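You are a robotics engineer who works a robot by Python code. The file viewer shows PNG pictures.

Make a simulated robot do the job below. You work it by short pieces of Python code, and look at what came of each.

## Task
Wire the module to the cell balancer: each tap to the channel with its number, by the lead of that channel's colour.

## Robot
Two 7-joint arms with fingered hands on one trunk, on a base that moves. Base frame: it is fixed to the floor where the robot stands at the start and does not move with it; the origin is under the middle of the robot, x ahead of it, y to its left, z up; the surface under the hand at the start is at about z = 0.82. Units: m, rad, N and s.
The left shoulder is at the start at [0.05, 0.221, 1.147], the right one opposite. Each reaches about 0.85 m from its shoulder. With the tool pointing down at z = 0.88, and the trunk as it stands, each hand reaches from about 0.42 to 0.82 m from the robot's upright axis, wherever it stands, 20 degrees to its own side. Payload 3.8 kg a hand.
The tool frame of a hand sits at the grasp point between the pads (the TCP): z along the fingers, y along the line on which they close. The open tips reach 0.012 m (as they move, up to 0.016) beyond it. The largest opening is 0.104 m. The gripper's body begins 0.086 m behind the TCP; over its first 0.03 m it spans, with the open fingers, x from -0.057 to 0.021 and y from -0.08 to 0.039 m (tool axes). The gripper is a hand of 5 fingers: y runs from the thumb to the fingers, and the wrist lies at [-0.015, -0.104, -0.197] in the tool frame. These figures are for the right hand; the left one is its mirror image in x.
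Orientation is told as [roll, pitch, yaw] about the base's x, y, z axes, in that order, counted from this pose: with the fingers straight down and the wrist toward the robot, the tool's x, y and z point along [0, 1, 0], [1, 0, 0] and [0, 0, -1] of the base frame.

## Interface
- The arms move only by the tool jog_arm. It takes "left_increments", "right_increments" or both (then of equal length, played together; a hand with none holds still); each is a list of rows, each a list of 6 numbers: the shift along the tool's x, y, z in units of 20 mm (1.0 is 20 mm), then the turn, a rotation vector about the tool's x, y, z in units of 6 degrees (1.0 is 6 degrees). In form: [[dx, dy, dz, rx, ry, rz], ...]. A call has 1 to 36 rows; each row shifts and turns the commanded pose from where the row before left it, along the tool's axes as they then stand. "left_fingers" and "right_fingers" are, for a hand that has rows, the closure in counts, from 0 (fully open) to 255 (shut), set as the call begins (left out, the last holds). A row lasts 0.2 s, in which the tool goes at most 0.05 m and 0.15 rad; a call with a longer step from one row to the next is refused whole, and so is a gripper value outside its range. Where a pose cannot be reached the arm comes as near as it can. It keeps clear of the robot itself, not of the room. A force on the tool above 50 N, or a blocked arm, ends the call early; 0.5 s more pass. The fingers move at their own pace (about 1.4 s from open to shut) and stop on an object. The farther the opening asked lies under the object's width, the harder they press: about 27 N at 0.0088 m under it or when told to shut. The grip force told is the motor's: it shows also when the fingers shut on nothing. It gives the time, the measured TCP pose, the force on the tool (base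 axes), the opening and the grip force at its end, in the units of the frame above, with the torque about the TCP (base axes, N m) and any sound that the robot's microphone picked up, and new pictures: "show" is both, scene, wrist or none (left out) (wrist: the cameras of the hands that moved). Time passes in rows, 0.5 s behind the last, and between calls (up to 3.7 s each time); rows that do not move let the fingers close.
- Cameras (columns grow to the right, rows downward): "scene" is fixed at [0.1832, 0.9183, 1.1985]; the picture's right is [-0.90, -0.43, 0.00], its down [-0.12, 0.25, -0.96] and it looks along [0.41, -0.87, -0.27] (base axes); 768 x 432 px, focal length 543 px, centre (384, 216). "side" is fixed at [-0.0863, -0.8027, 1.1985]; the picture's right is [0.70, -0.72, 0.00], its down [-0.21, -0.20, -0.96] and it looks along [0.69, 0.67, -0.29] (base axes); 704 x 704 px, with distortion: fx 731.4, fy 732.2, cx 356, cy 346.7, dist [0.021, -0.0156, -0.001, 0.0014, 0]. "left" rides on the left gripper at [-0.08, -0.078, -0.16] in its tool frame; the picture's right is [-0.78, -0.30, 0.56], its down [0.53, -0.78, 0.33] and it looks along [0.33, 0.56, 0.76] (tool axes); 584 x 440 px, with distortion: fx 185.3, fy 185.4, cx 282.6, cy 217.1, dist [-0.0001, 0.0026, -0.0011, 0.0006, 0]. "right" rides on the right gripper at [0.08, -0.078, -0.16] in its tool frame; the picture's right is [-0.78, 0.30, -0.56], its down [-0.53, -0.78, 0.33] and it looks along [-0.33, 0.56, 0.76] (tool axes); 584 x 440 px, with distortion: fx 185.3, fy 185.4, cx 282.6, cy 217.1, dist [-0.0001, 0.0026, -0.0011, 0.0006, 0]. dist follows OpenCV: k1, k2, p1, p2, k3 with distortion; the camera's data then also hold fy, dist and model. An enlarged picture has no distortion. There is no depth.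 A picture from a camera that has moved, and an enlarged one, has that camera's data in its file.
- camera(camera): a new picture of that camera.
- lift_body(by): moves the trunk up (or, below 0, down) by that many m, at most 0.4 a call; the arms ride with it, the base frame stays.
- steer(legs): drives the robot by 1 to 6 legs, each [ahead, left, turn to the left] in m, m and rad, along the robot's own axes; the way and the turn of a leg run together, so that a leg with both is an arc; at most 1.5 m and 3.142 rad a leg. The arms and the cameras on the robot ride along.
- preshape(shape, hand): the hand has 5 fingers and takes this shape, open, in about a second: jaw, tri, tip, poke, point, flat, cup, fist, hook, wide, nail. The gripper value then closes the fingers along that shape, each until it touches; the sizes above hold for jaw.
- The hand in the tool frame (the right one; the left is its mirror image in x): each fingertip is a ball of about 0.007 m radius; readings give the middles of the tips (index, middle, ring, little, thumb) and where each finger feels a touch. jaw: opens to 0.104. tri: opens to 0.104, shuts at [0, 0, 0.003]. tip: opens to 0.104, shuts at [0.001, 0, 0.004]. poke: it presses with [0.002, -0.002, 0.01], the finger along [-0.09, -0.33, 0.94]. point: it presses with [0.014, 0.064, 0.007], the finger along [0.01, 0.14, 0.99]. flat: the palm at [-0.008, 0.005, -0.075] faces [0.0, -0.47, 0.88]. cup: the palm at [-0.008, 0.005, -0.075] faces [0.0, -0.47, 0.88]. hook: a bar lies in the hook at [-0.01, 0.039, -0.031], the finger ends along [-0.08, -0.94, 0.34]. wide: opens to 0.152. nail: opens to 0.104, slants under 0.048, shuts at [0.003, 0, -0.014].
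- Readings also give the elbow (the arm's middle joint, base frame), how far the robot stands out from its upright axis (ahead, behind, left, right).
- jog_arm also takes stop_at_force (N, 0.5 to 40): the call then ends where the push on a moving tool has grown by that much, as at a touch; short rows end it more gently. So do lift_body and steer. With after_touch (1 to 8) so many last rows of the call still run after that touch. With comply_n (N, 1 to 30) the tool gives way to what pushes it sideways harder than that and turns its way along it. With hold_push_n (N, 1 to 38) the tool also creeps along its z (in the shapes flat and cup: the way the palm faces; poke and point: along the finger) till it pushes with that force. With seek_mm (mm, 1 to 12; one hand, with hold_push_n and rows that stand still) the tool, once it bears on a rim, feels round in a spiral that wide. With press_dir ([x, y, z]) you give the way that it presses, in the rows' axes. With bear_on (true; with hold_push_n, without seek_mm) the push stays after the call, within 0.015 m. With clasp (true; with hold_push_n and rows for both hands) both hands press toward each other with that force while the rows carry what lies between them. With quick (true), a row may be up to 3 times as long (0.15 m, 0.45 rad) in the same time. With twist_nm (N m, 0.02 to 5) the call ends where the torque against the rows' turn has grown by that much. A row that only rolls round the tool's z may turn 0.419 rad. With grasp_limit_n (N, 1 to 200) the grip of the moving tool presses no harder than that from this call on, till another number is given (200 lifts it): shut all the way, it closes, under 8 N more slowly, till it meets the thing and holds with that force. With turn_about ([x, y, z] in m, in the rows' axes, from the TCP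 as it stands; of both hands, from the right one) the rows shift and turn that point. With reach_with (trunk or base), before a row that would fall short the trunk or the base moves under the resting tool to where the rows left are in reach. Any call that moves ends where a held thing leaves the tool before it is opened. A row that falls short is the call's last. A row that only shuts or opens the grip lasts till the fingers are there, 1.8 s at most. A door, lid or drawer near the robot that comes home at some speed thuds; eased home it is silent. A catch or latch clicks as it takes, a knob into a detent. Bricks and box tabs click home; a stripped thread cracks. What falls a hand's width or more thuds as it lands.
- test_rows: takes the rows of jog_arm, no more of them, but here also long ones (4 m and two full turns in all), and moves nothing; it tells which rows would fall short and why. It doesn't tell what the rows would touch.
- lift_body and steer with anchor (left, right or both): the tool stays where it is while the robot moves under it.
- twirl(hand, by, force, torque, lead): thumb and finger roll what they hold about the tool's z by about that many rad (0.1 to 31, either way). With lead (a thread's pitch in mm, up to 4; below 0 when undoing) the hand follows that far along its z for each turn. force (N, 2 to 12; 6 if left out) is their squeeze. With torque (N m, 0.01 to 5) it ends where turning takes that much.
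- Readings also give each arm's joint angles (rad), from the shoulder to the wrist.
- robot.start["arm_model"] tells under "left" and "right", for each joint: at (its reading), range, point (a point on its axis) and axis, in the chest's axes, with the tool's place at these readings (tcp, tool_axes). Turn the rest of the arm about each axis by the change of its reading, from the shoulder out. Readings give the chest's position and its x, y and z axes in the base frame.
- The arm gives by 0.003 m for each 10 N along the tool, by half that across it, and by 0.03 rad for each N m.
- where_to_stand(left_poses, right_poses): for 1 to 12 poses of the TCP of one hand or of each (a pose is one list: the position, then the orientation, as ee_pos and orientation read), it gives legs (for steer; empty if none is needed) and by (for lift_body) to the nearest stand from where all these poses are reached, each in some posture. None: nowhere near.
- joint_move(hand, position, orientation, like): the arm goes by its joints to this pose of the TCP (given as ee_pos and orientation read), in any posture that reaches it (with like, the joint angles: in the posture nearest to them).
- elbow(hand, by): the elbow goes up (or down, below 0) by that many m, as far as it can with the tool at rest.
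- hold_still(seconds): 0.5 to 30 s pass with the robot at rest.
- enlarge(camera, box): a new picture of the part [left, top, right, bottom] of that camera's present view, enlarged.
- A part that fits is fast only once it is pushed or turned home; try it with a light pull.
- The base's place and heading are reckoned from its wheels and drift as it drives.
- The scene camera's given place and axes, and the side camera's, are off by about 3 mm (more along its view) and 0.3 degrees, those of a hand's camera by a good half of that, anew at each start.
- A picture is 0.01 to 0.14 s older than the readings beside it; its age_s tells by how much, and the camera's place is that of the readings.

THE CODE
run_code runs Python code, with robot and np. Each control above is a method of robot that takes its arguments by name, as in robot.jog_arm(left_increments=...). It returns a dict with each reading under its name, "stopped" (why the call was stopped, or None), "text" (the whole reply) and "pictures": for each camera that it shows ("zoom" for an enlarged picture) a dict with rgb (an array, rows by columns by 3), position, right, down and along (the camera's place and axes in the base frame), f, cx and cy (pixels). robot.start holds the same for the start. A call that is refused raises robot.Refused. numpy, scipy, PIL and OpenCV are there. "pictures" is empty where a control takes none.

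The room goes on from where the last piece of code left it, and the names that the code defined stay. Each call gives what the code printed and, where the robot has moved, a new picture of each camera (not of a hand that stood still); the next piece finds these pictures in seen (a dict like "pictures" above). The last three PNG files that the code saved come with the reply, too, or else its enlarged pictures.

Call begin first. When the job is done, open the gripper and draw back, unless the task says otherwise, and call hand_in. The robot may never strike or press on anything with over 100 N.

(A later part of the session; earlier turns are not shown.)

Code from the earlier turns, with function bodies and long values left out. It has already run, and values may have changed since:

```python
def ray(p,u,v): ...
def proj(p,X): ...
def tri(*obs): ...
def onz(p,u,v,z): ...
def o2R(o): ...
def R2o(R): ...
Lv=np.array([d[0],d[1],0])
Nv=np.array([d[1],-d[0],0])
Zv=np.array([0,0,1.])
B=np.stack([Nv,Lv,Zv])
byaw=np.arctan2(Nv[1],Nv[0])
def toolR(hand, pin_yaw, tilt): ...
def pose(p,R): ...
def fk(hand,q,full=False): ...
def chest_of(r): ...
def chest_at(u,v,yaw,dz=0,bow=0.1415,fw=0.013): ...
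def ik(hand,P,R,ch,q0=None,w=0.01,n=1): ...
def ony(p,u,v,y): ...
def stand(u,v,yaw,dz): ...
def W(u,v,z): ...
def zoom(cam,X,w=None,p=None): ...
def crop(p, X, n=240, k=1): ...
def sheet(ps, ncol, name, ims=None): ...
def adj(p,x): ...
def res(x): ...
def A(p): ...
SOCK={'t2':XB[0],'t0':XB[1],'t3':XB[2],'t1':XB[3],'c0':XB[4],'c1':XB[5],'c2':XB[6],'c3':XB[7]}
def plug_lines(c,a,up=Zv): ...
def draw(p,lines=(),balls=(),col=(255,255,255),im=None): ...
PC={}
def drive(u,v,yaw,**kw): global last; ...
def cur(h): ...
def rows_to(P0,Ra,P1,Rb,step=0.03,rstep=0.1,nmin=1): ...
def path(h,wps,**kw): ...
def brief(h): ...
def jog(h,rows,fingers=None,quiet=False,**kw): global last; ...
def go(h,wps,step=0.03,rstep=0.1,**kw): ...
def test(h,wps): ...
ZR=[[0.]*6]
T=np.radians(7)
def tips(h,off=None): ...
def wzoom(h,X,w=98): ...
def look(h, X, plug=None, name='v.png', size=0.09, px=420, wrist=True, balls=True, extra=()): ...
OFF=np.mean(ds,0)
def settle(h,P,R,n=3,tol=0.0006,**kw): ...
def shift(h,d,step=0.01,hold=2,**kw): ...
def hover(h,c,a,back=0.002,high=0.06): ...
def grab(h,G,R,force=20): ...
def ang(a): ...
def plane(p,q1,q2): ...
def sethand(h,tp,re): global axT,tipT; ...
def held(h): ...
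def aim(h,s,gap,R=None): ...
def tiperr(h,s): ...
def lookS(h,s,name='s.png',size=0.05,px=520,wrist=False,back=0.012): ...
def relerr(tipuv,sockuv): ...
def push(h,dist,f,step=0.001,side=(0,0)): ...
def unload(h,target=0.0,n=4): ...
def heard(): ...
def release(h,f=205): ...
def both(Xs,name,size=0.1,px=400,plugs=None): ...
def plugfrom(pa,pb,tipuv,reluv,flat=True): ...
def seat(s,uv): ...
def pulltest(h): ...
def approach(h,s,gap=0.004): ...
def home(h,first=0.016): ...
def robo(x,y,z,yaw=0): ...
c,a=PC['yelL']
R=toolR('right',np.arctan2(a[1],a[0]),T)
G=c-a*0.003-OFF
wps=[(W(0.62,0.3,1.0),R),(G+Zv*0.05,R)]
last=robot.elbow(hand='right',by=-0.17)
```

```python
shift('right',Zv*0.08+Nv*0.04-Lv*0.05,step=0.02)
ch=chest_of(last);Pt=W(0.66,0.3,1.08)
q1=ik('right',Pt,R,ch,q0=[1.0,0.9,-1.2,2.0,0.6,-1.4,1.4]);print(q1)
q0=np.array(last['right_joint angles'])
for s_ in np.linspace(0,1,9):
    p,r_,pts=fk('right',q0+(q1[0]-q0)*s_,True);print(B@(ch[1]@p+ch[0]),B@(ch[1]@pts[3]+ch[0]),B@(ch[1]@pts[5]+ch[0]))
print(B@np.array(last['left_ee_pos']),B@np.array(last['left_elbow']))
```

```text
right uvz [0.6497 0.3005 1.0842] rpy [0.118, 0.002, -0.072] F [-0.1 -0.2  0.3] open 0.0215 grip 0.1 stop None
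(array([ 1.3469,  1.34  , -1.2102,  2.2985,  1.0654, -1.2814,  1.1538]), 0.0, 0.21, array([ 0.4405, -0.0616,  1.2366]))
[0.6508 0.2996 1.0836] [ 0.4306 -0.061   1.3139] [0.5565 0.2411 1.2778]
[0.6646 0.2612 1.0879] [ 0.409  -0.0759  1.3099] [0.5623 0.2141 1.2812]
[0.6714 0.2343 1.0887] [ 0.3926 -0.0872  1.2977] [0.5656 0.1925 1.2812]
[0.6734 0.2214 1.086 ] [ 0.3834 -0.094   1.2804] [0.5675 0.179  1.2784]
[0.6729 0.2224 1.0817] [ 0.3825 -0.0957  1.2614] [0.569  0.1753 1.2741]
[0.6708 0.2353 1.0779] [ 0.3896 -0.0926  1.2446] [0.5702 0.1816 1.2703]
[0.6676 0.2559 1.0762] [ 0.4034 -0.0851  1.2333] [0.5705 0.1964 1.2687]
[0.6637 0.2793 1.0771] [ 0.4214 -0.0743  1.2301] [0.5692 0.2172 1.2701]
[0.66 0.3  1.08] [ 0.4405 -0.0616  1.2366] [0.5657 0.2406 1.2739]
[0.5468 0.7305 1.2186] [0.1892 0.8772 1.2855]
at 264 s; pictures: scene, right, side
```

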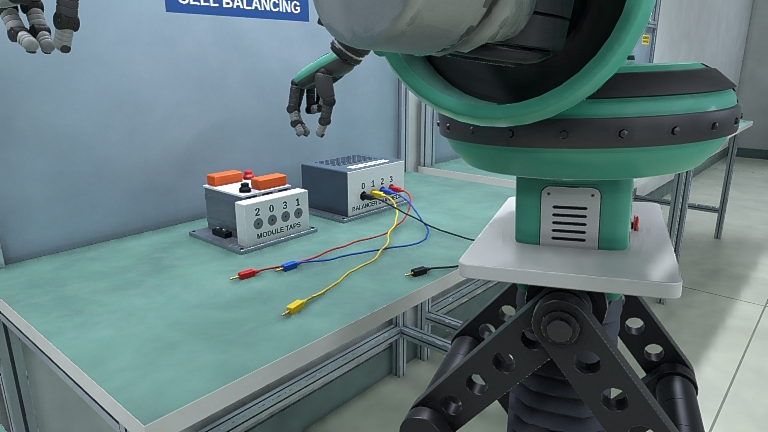

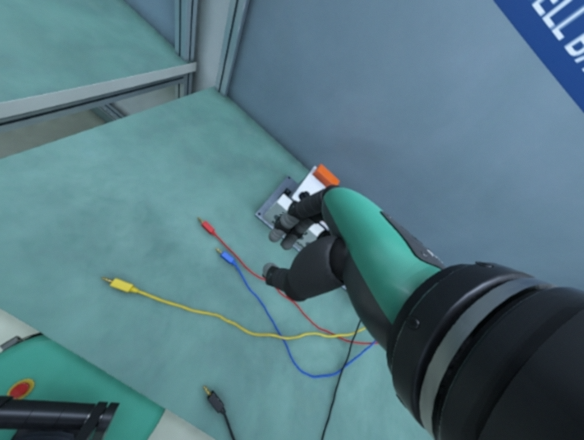

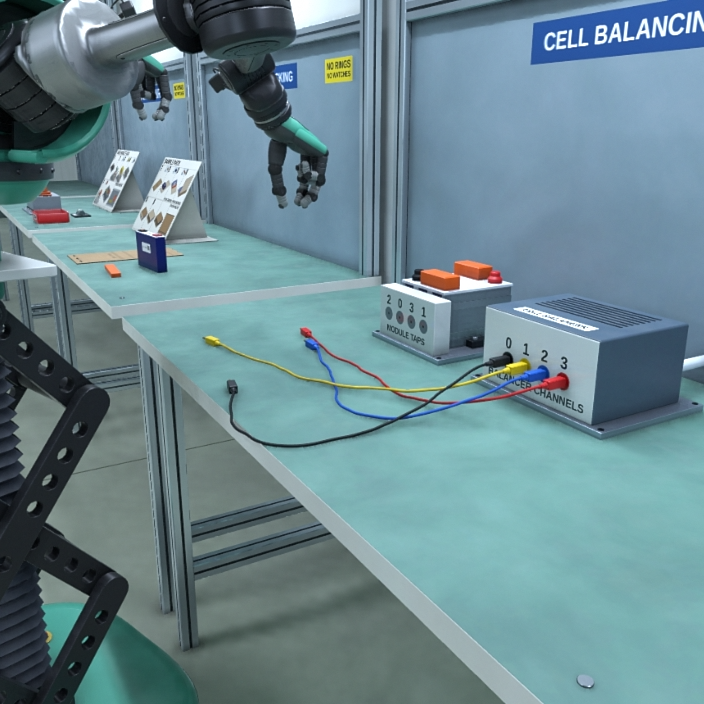

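```python
last=robot.joint_move(hand='right',position=[float(x) for x in Pt],orientation=[float(x) for x in R2o(R)],like=[float(x) for x in q1[0]]);brief('right')
print(last['right_joint angles'])
def okpath(h,wps):
    t=robot.test_rows(**{h+'_increments':path(h,wps,step=0.05,rstep=0.15)[:36]})['text'];print(t.split('\n')[0]);return t.startswith('every row')
wps=[(W(0.58,0.41,0.93),R),(G+Zv*0.045,R)]
if okpath('right',wps+[(G+Zv*0.006,R)]):
    go('right',wps,step=0.02);jog('right',ZR*3)
    print(last['right_joint angles'],last['right_elbow'])
    V=look('right',c+Zv*0.025,(c,a),size=0.10,px=500)
```

```text
right uvz [0.66   0.3007 1.0796] rpy [0.122, 0.002, -0.071] F [ 0.2  0.3 -0.5] open 0.0215 grip 0.0 stop None
[1.274, 1.333, -1.129, 2.293, 1.063, -1.299, 1.14]
every row is in reach
right uvz [0.5452 0.4263 0.8725] rpy [0.122, 0.0, -0.074] F [ 0.4  0.6 -0.1] open 0.0215 grip 0.0 stop None
right uvz [0.5451 0.4261 0.8728] rpy [0.122, 0.001, -0.071] F [-0.   0.   0.1] open 0.0215 grip 0.0 stop None
[0.934, 0.824, -1.548, 2.232, 0.255, -1.393, 1.681] [0.479, -0.0909, 1.1142]
at 272 s; pictures: scene, right, side, v.png
```

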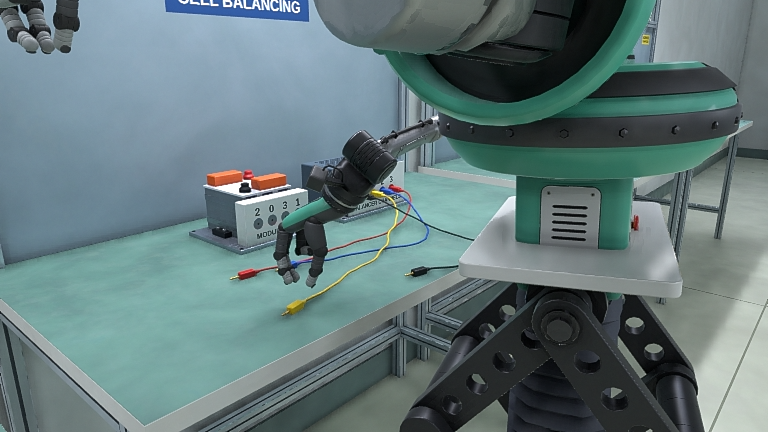

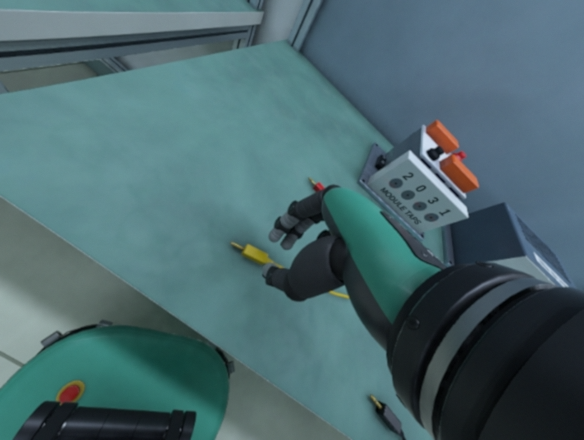

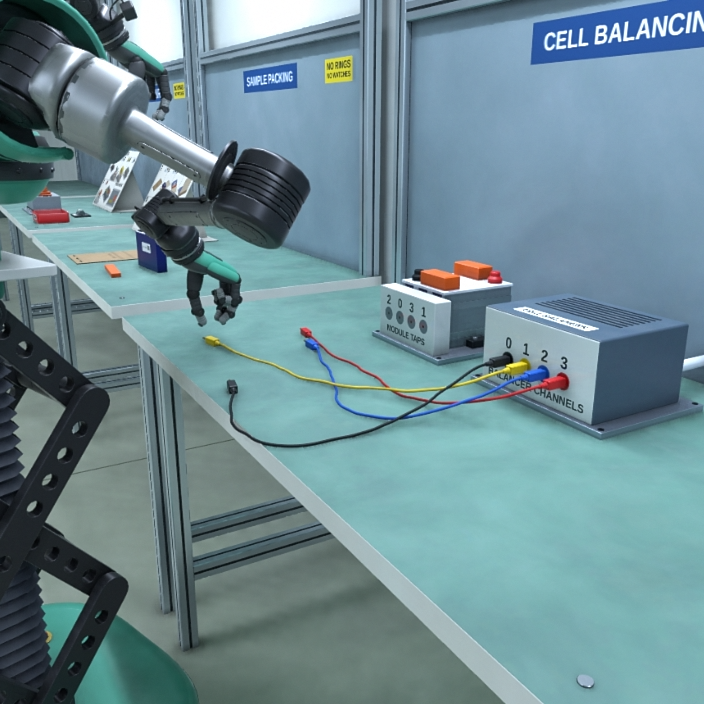

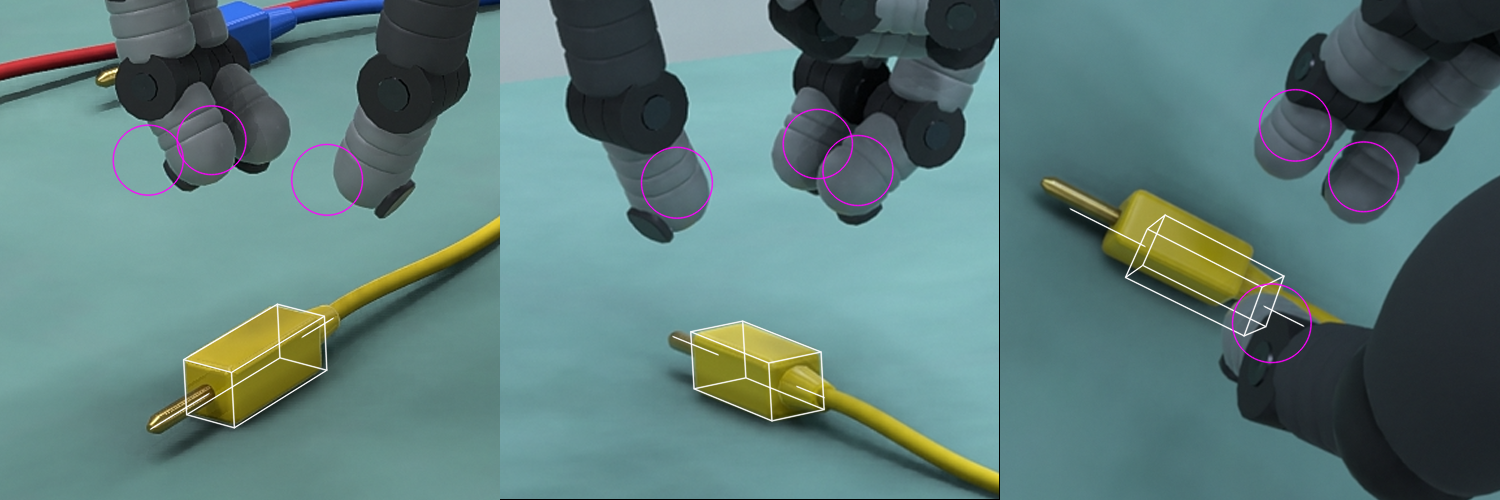

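```python
def calib(h,uvs):
    global OFF
    t=tips(h,np.zeros(3));ds=[]
    for i,(a_,b_) in enumerate(uvs):
        X,e=tri((V[0],*a_),(V[1],*b_));ds.append(X-t[i]);print(B@(X-t[i]),e)
    OFF=np.mean(ds,0)
calib('right',[((200,151),(808,156)),((256,131),(853,181)),((369,173),(673,195))])
G=c-a*0.003-OFF
jog('right',path('right',[(G+Zv*0.03,R),(G+Zv*0.016,R)],step=0.005)+ZR*3)
print('err',B@(cur('right')[0]-G))
V=look('right',c+Zv*0.012,(c,a),name='a.png')
```

```text
[-0.0039 -0.0038  0.0007] [0.0001, 0.0001]
[-0.0027 -0.0031  0.0007] [0.0001, 0.0001]
[-0.0021 -0.0027  0.0002] [0.0, 0.0]
right uvz [0.5465 0.4348 0.8432] rpy [0.122, 0.001, -0.071] F [-0.1  0.1  0. ] open 0.0215 grip 0.1 stop None
err [-0.0014  0.0001  0.0159]
at 274 s; pictures: scene, right, side, a.png
```

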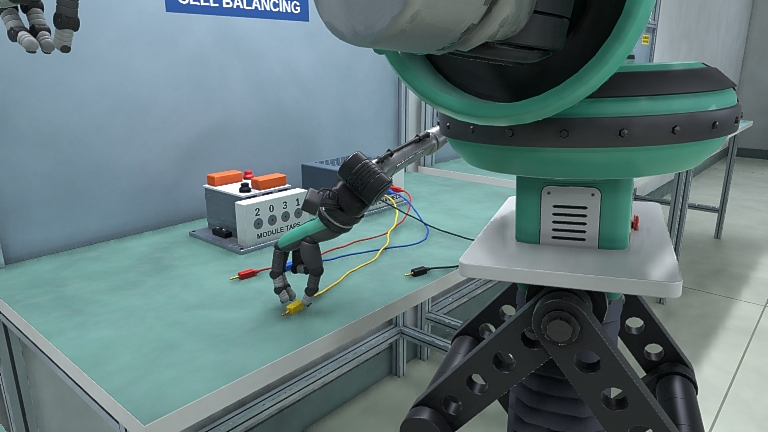

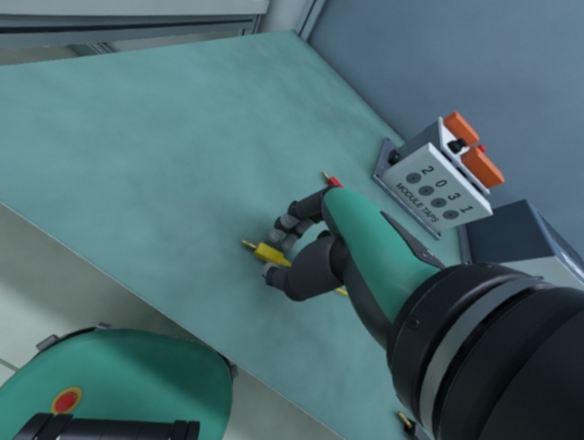

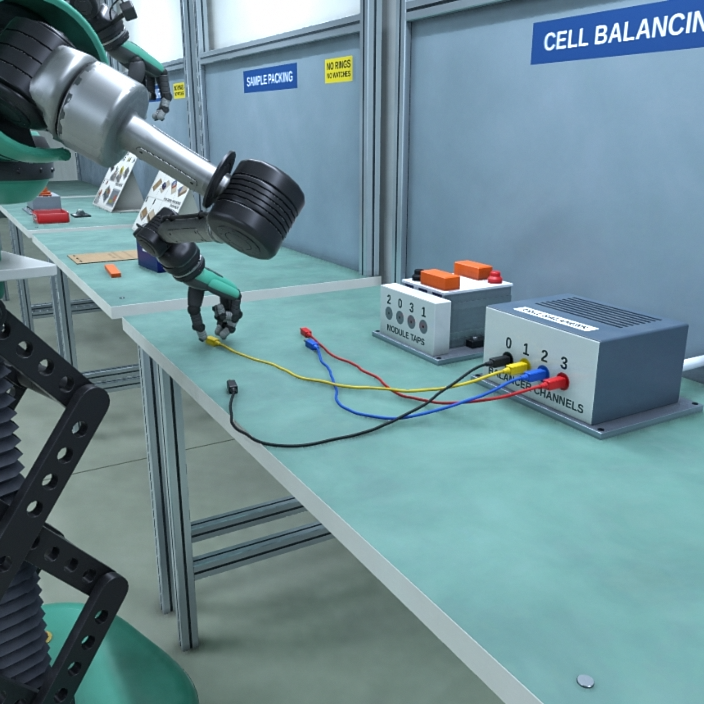

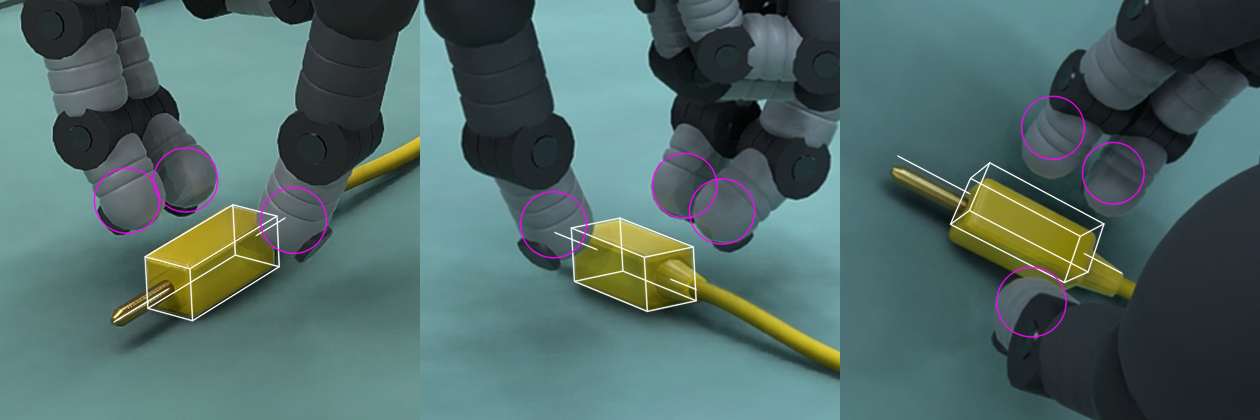

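```python
grab('right',cur('right')[0],R)
wps=[(W(0.64,0.41,0.90),toolR('right',byaw+np.radians(85),T)),(W(0.73,0.35,0.95),toolR('right',byaw+np.radians(60),T)),(W(0.765,0.26,0.97),toolR('right',byaw+np.radians(35),T))]
if okpath('right',wps):go('right',wps,step=0.01,rstep=0.06)
```

```text
right uvz [0.5474 0.4351 0.8326] rpy [0.122, -0.001, -0.071] F [ 0.1 -0.7  2.1] open 0.0222 grip 0.0 stop stopped in row 10 (right hand): the force on the tool changed by as much as was asked; the commanded pose now lies on the row's line, as far along as the tool got
[None, [-0.0133, 0.0151, 0.0124], None, None, None] err [ 0.0009  0.0004 -0.0106]
right uvz [0.5464 0.4343 0.8331] rpy [0.124, 0.001, -0.071] F [ 0.2 -0.1  1.2] open 0.0051 grip 20.4 stop None
right uvz [0.5473 0.4345 0.8643] rpy [0.122, 0.001, -0.073] F [-0.2 -0.  -0.1] open 0.0049 grip 20.0 stop None
[[0.0089, 0.0092, 0.0036], [-0.0097, 0.0089, 0.0034], [-0.0243, -0.0052, -0.0655], [-0.0368, -0.006, -0.0717], [-0.0001, -0.0131, 0.0033]] [[0.0083, 0.0051, 0.0044], [-0.0105, 0.0056, 0.0039], None, None, [0.0001, -0.0085, 0.0035]]
every row is in reach
right uvz [0.7645 0.2606 0.9709] rpy [0.123, 0.001, -1.236] F [ 0.5 -0.5 -0.1] open 0.0052 grip 19.9 stop None
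at 289 s; pictures: scene, right, side
```

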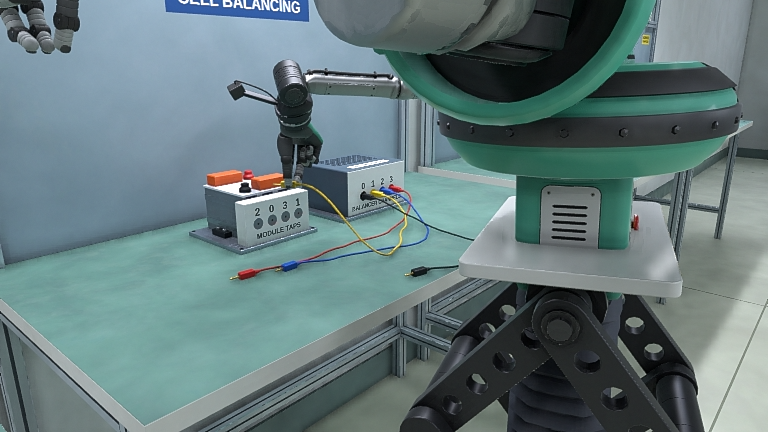

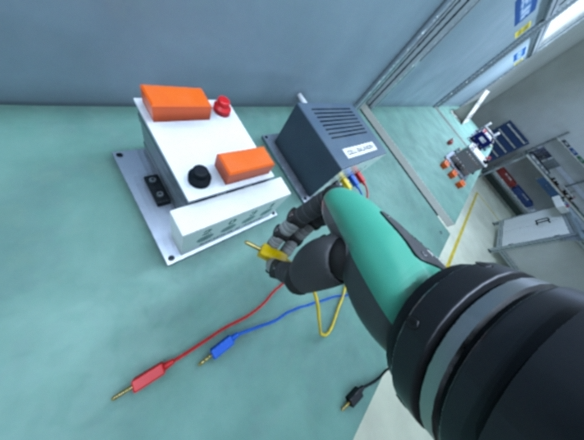

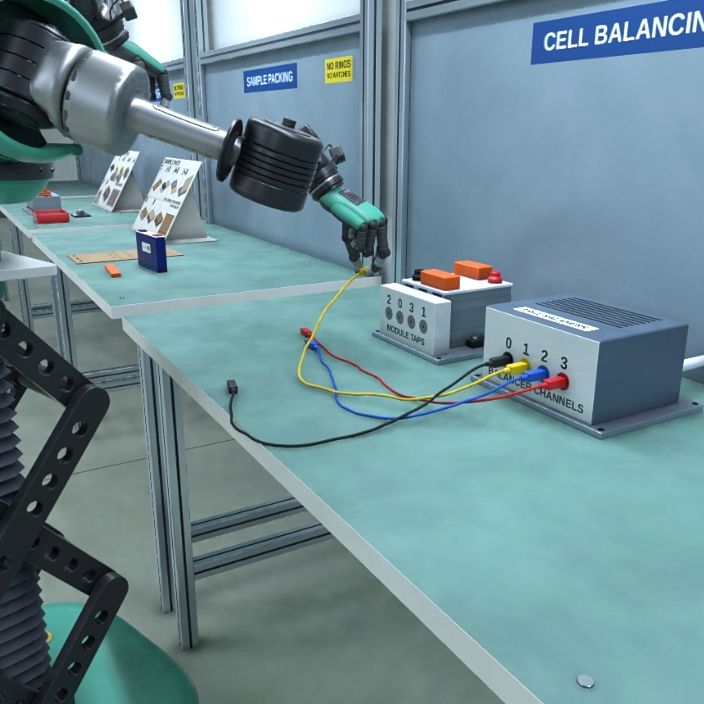

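```python
Ri=toolR('right',byaw-np.radians(1),T)
pre=SOCK['t1']-OFF-Nv*0.06+Zv*0.025
wps=[(pre+Zv*0.03+Lv*0.01,toolR('right',byaw+np.radians(15),T)),(pre,Ri)]
if okpath('right',wps+[(pre+Nv*0.05-Zv*0.02,Ri)]):
    go('right',wps,step=0.008,rstep=0.06);jog('right',ZR*2)
    print(last['right_joint angles'],last.get('right_touch'))
    V=look('right',cur('right')[0]+OFF+Nv*0.005,None,name='b.png',balls=False,size=0.07,px=520)
```

```text
every row is in reach
right uvz [0.7719 0.1856 0.9005] rpy [0.124, 0.003, -1.866] F [-0.2  0.   0.7] open 0.0044 grip 19.7 stop None
right uvz [0.772  0.1855 0.9007] rpy [0.124, 0.003, -1.866] F [-0.1 -0.1 -0.3] open 0.0043 grip 20.5 stop None
[0.981, 0.771, -1.087, 1.415, 0.625, -1.934, 2.421] [[0.007, 0.0043, 0.0041], [-0.0069, 0.0062, 0.0041], None, None, [-0.0013, -0.0075, 0.0019]]
at 293 s; pictures: scene, right, side, b.png
```

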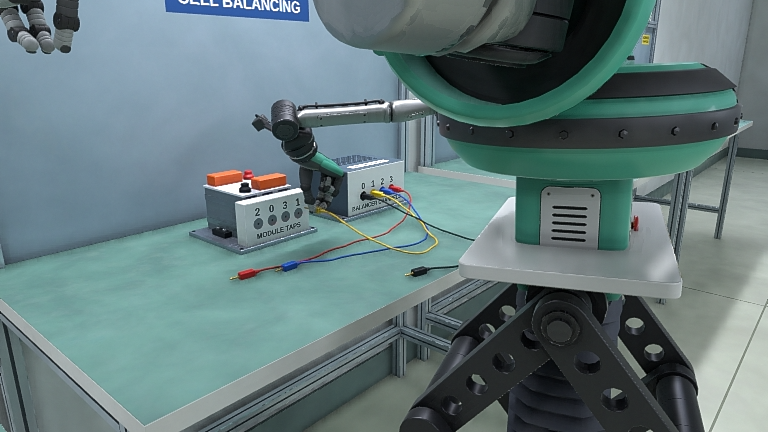

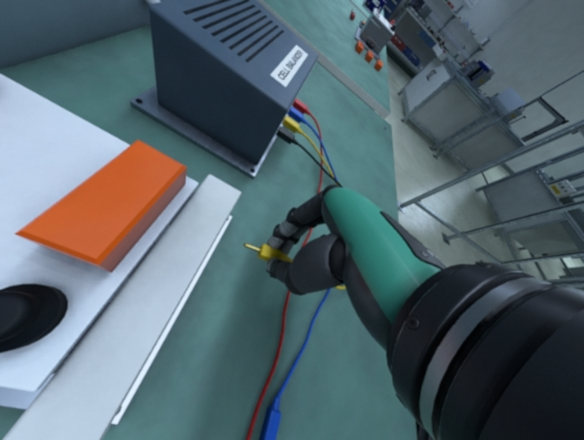

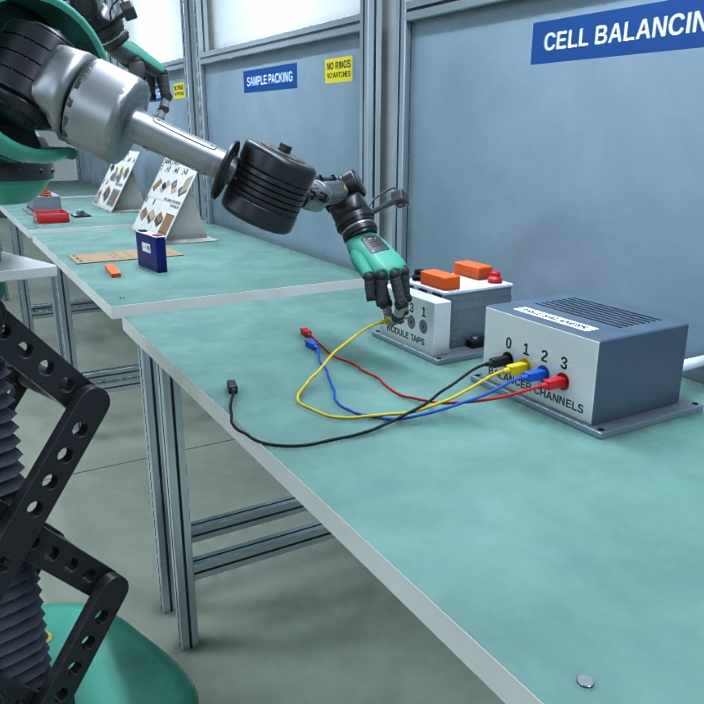

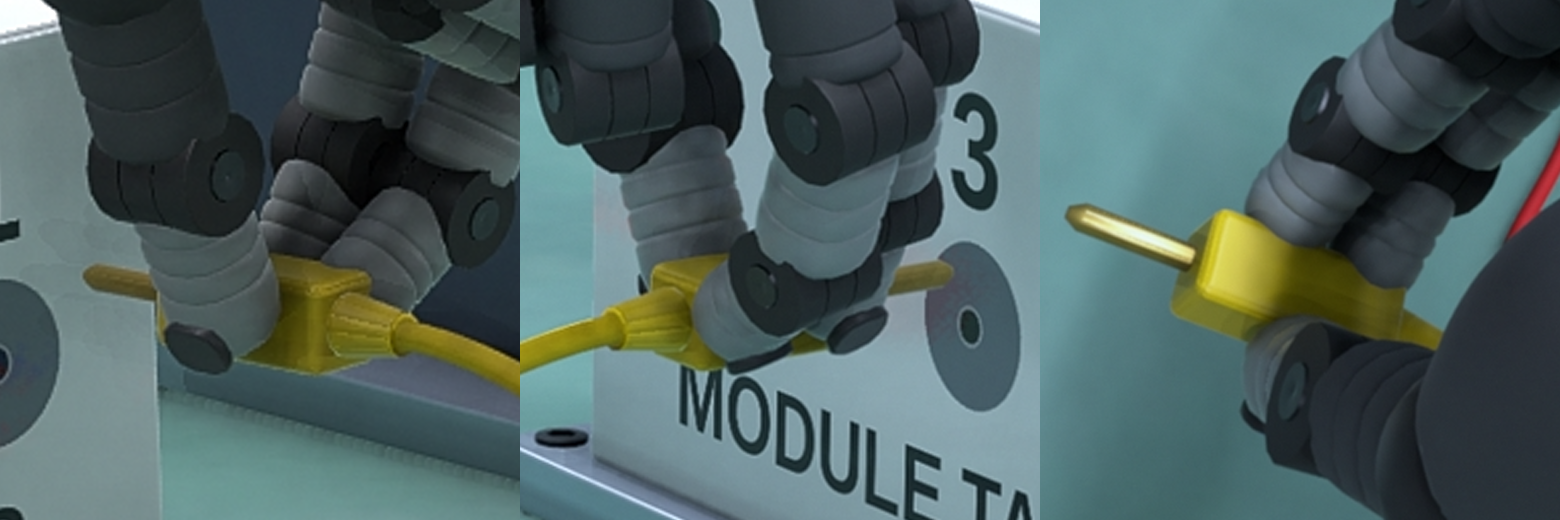

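```python
_,_,tp,re=plugfrom(V[0],V[1],[(84,277),(954,272)],[(405,336),(615,329)],flat=False)
sethand('right',tp,re)
approach('right','t1');V=lookS('right','t1')
```

```text
tip [0.8053 0.1868 0.8945] [0.0002, 0.0002] rel [0.7472 0.1812 0.8953] [0.0001, 0.0001] len 0.0584 yaw,pitch [ 5.5 -0.8]
in hand [ 0.0351 -0.0051  0.0111] [ 0.9839 -0.1152  0.1364]
right uvz [0.7938 0.1843 0.8812] rpy [0.135, -0.001, -1.959] F [-0.1 -0.1  0.1] open 0.0044 grip 20.2 stop None
tip - socket (mm) [-2.5  0.  -1.1] yaw,pitch [ 0.2 -0.2]
[0.998, 0.67, -1.08, 1.211, 0.59, -1.89, 2.435]
at 297 s; pictures: scene, right, side, s.png
```

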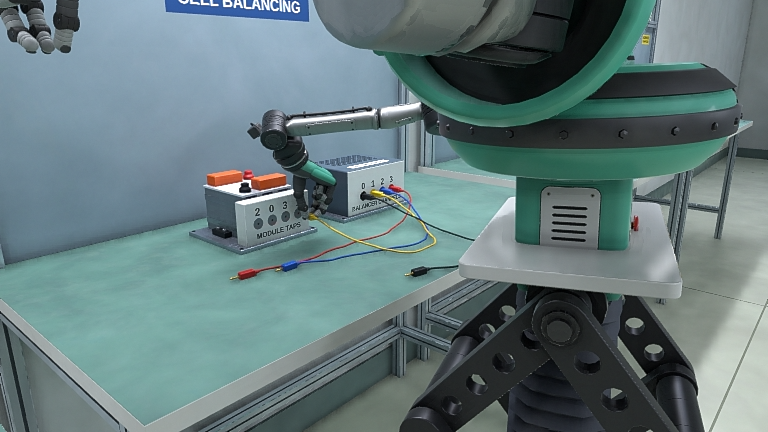

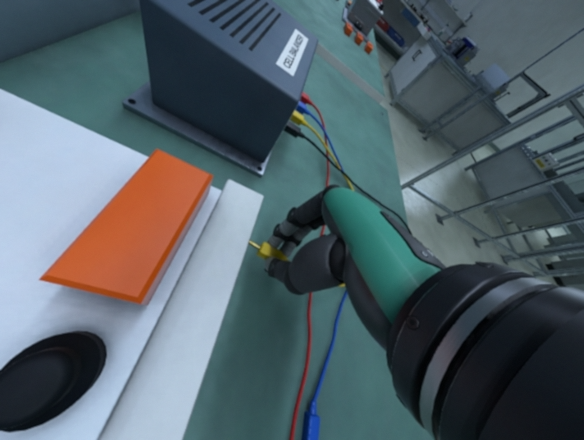

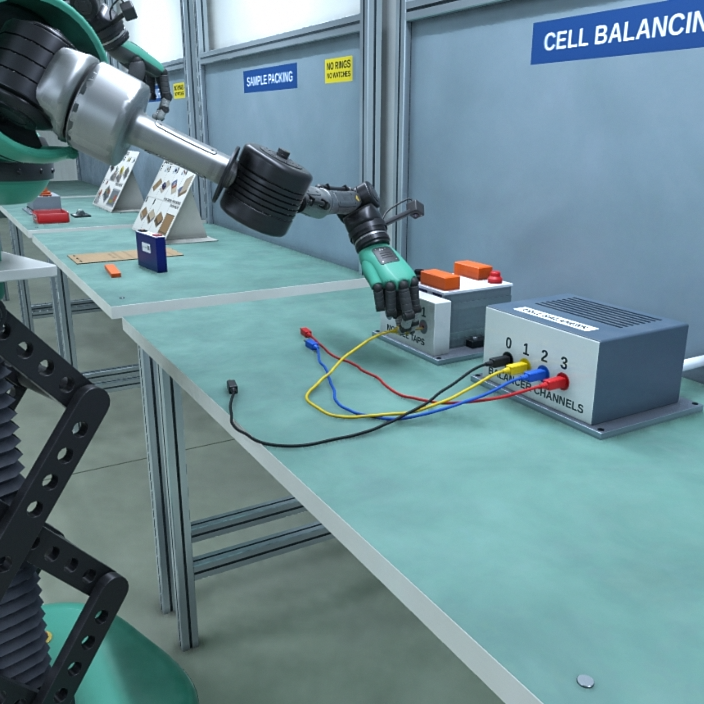

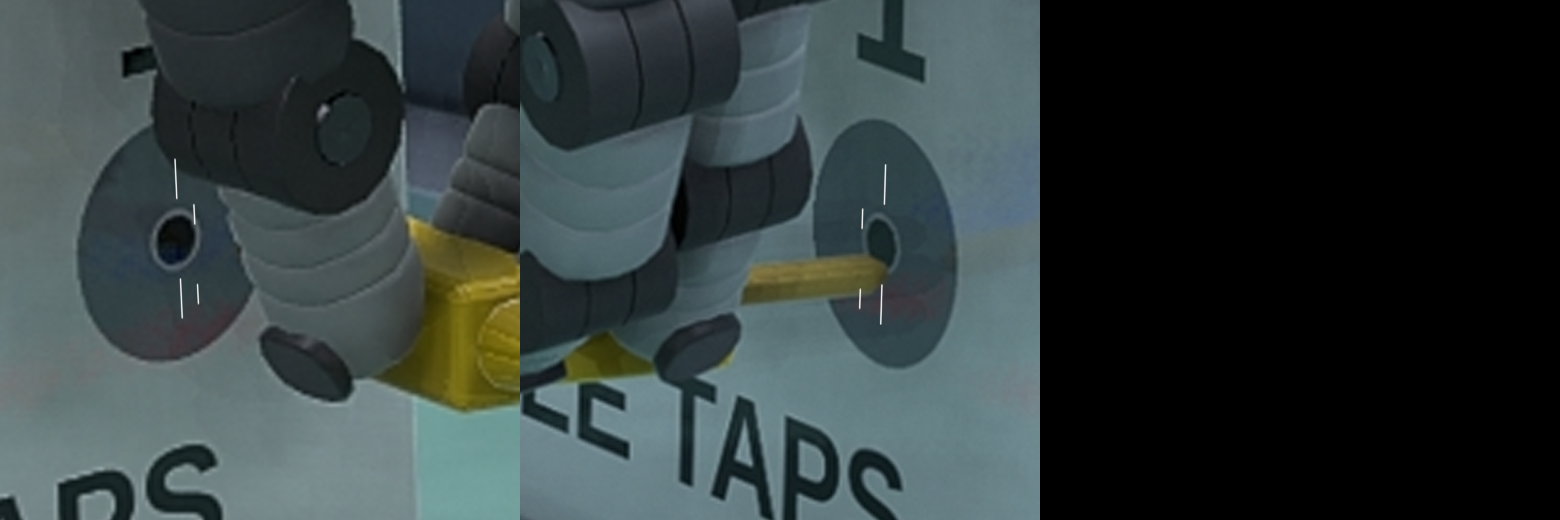

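```python
Vo=look('right',cur('right')[0]+OFF+Nv*0.005,None,name='a.png',balls=False,size=0.07,px=520)
print(last['right_fingertips'],last.get('right_touch'))
shift('right',-Nv*0.012,step=0.004,hold=3)
print(last['right_fingertips'],last.get('right_touch'))
V=look('right',cur('right')[0]+OFF+Nv*0.005,None,name='b.png',balls=False,size=0.07,px=520)
```

```text
[[0.007, 0.0094, 0.0045], [-0.0092, 0.0067, 0.0033], [-0.0251, -0.0042, -0.0651], [-0.0368, -0.006, -0.0717], [0.001, -0.0119, 0.0033]] [[0.0076, 0.0068, 0.0041], [-0.0081, 0.0054, 0.0049], None, None, [-0.0005, -0.0074, 0.0034]]
right uvz [0.7806 0.1838 0.8823] rpy [0.135, 0.0, -1.959] F [-0.  -0.1 -0. ] open 0.0051 grip 19.9 stop None
[[0.007, 0.0094, 0.0045], [-0.01, 0.0077, 0.0044], [-0.0251, -0.0042, -0.0651], [-0.0368, -0.006, -0.0717], [-0.0009, -0.0125, 0.0038]] [[0.007, 0.0052, 0.0033], [-0.01, 0.006, 0.0041], None, None, [-0.0016, -0.0065, 0.0031]]
at 298 s; pictures: scene, right, side, a.png, b.png
```

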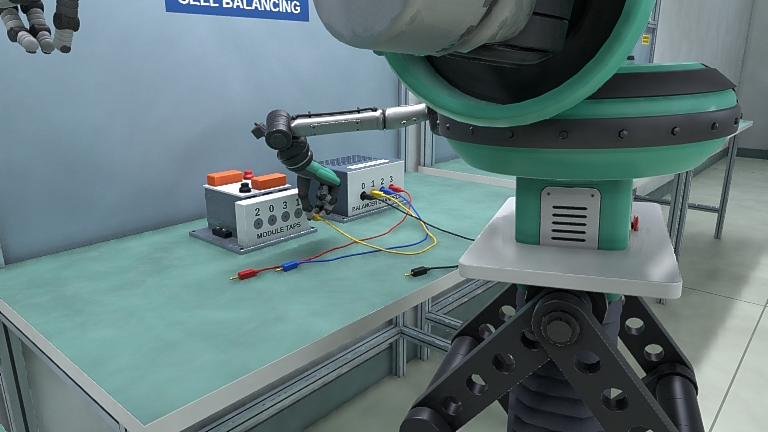

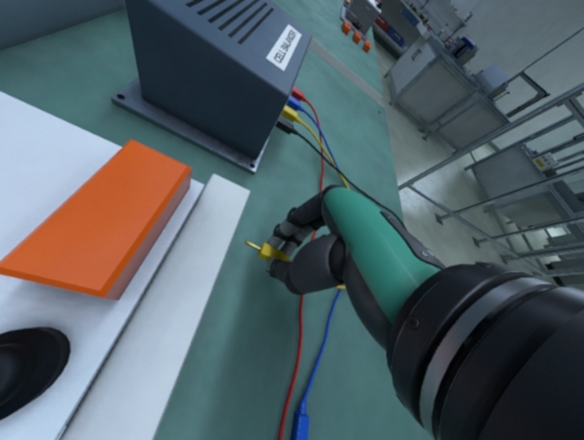

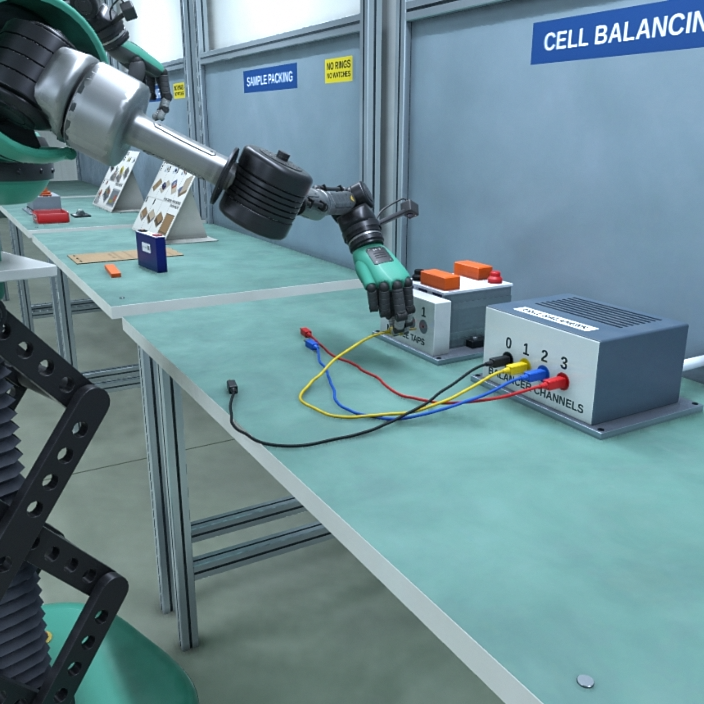

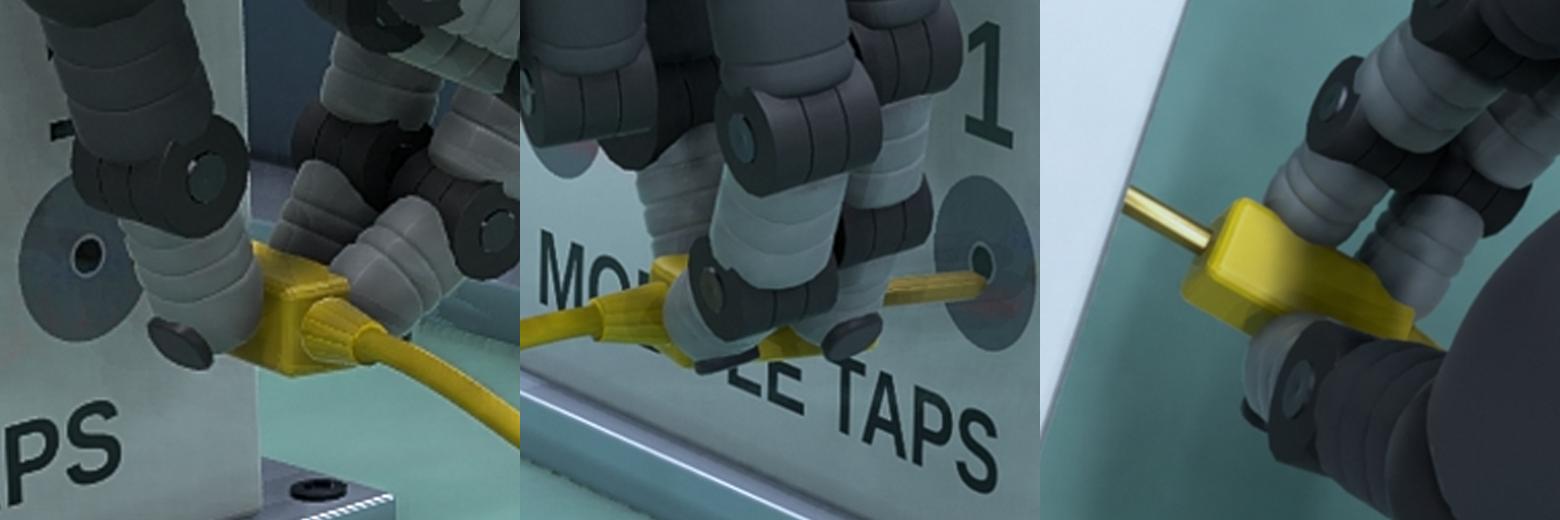

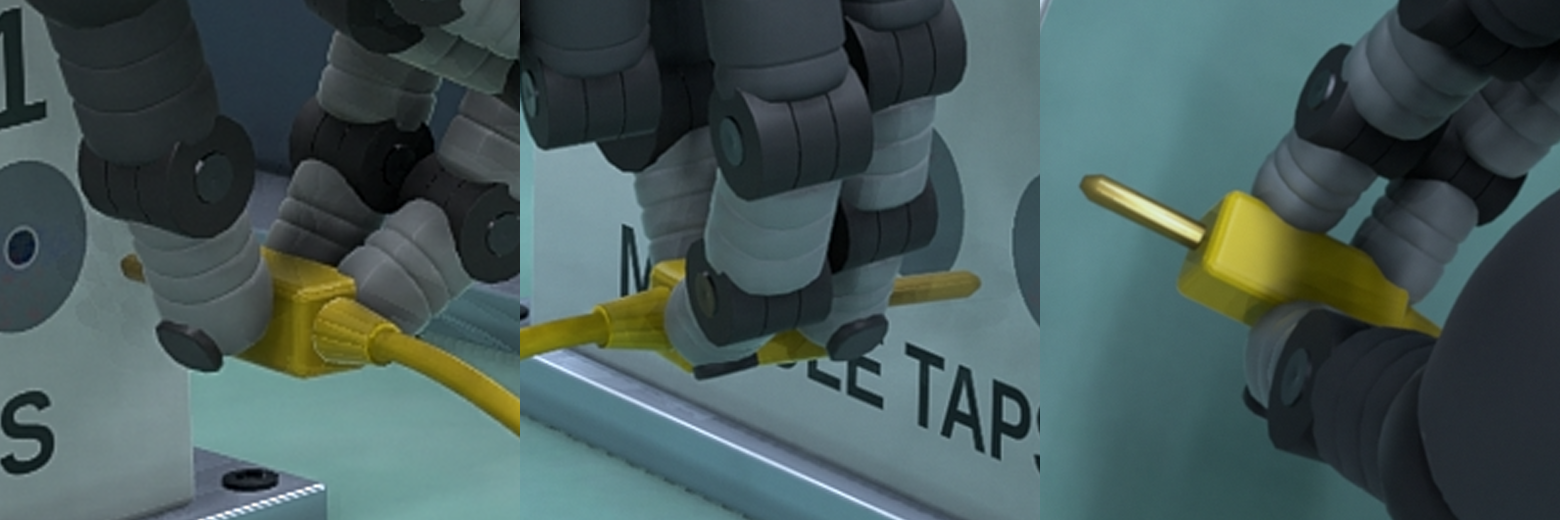

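```python
_,_,tp,re=plugfrom(V[0],V[1],[(121,264),(980,282)],[(386,343),(603,327)],flat=False)
sethand('right',tp,re)
P1,R1=aim('right','t1',0.015);P2,_=aim('right','t1',0.008)
jog('right',path('right',[(P1,R1),(P2,R1)],step=0.003,rstep=0.025)+ZR*3);tiperr('right','t1')
print(last['right_fingertips'],last.get('right_touch'))
V=lookS('right','t1',size=0.075,back=0.028,wrist=True)
```

```text
tip [0.814  0.1784 0.8762] [0.0, 0.0] rel [0.756  0.1827 0.8767] [0.0, 0.0] len 0.0581 yaw,pitch [-4.2 -0.5]
in hand [ 0.035  -0.0019  0.0115] [ 0.9888 -0.0395  0.1439]
right uvz [0.7882 0.1861 0.882 ] rpy [0.146, 0.002, -1.89] F [0.1 0.3 0.1] open 0.0043 grip 19.7 stop None
tip - socket (mm) [-8.3  1.1 -0.2] yaw,pitch [-0.2  0.1]
[[0.007, 0.0094, 0.0045], [-0.0099, 0.0088, 0.0039], [-0.0251, -0.0042, -0.0651], [-0.0368, -0.006, -0.0717], [-0.0009, -0.0125, 0.0038]] [[0.0069, 0.0052, 0.004], [-0.0101, 0.0058, 0.0041], None, None, [-0.0006, -0.0062, 0.0033]]
at 300 s; pictures: scene, right, side, s.png
```

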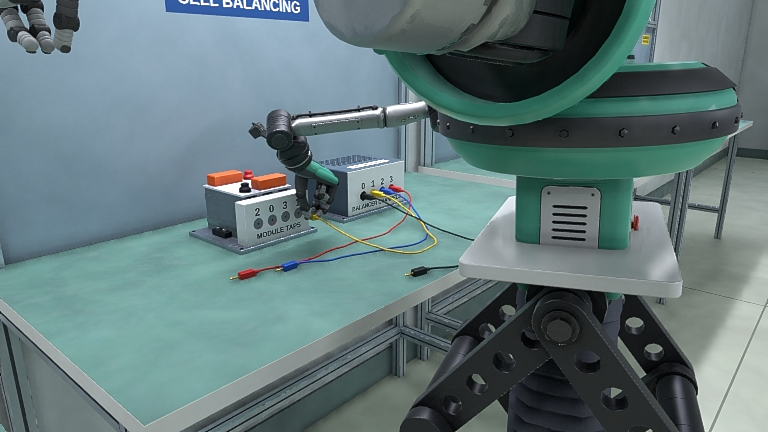

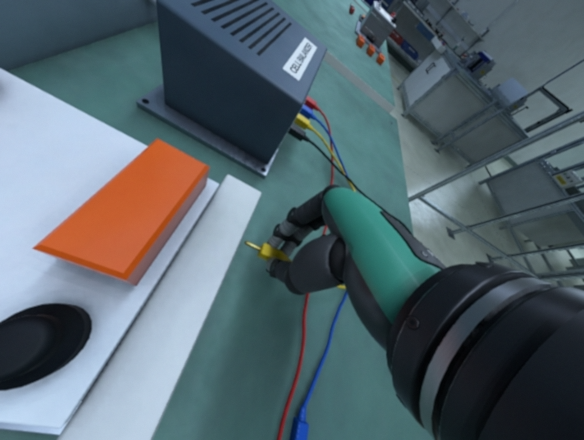

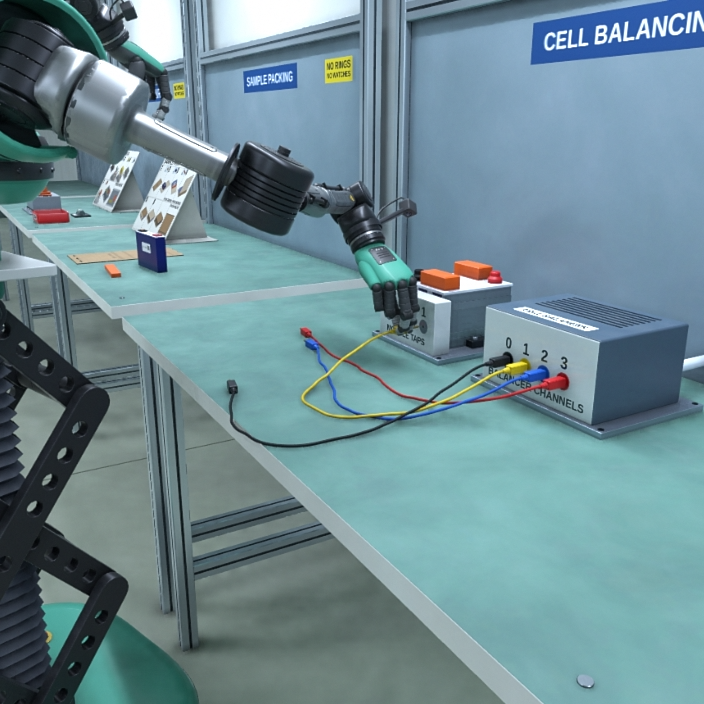

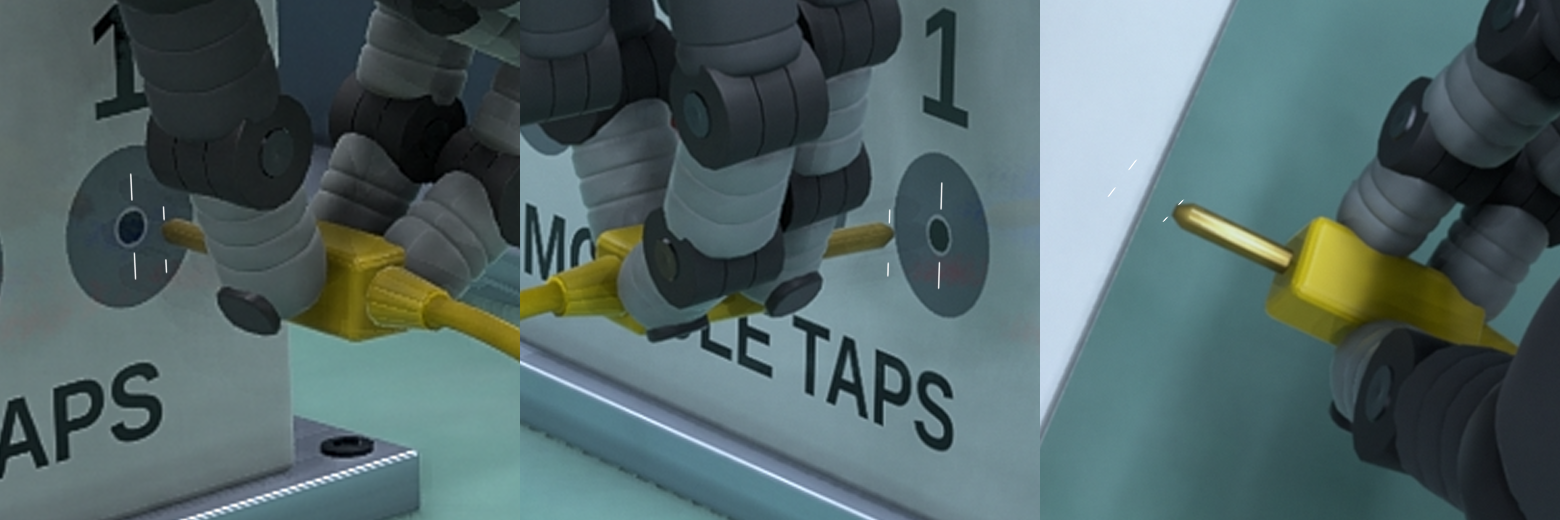

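```python
_,_,tp,re=plugfrom(V[0],V[1],[(164,229),(895,232)],[(440,312),(548,296)],flat=False)
sethand('right',tp,re)
e=relerr([(164,229),(895,232)],[(131,227),(939,235)])
```

```text
tip [0.8224 0.1828 0.8778] [0.0002, 0.0002] rel [0.7629 0.183  0.8763] [0.0, 0.0] len 0.0595 yaw,pitch [-0.2  1.4]
in hand [ 0.036  -0.0015  0.0101] [ 0.9919 -0.0393  0.1208]
seen tip - socket (mm) [-7.7  0.3  1.3] [0.0002, 0.0002] [0.0, 0.0]
at 300 s; pictures: none, as the robot has not moved
```

```python
shift('right',-Lv*e[1]-Zv*e[2]*0.9+Nv*0.005,step=0.002,hold=3)
V=lookS('right','t1')
```

```text
right uvz [0.7925 0.1854 0.8815] rpy [0.146, 0.002, -1.89] F [-0.  -0.  -0.3] open 0.0043 grip 19.7 stop None
at 301 s; pictures: scene, right, side, s.png
```

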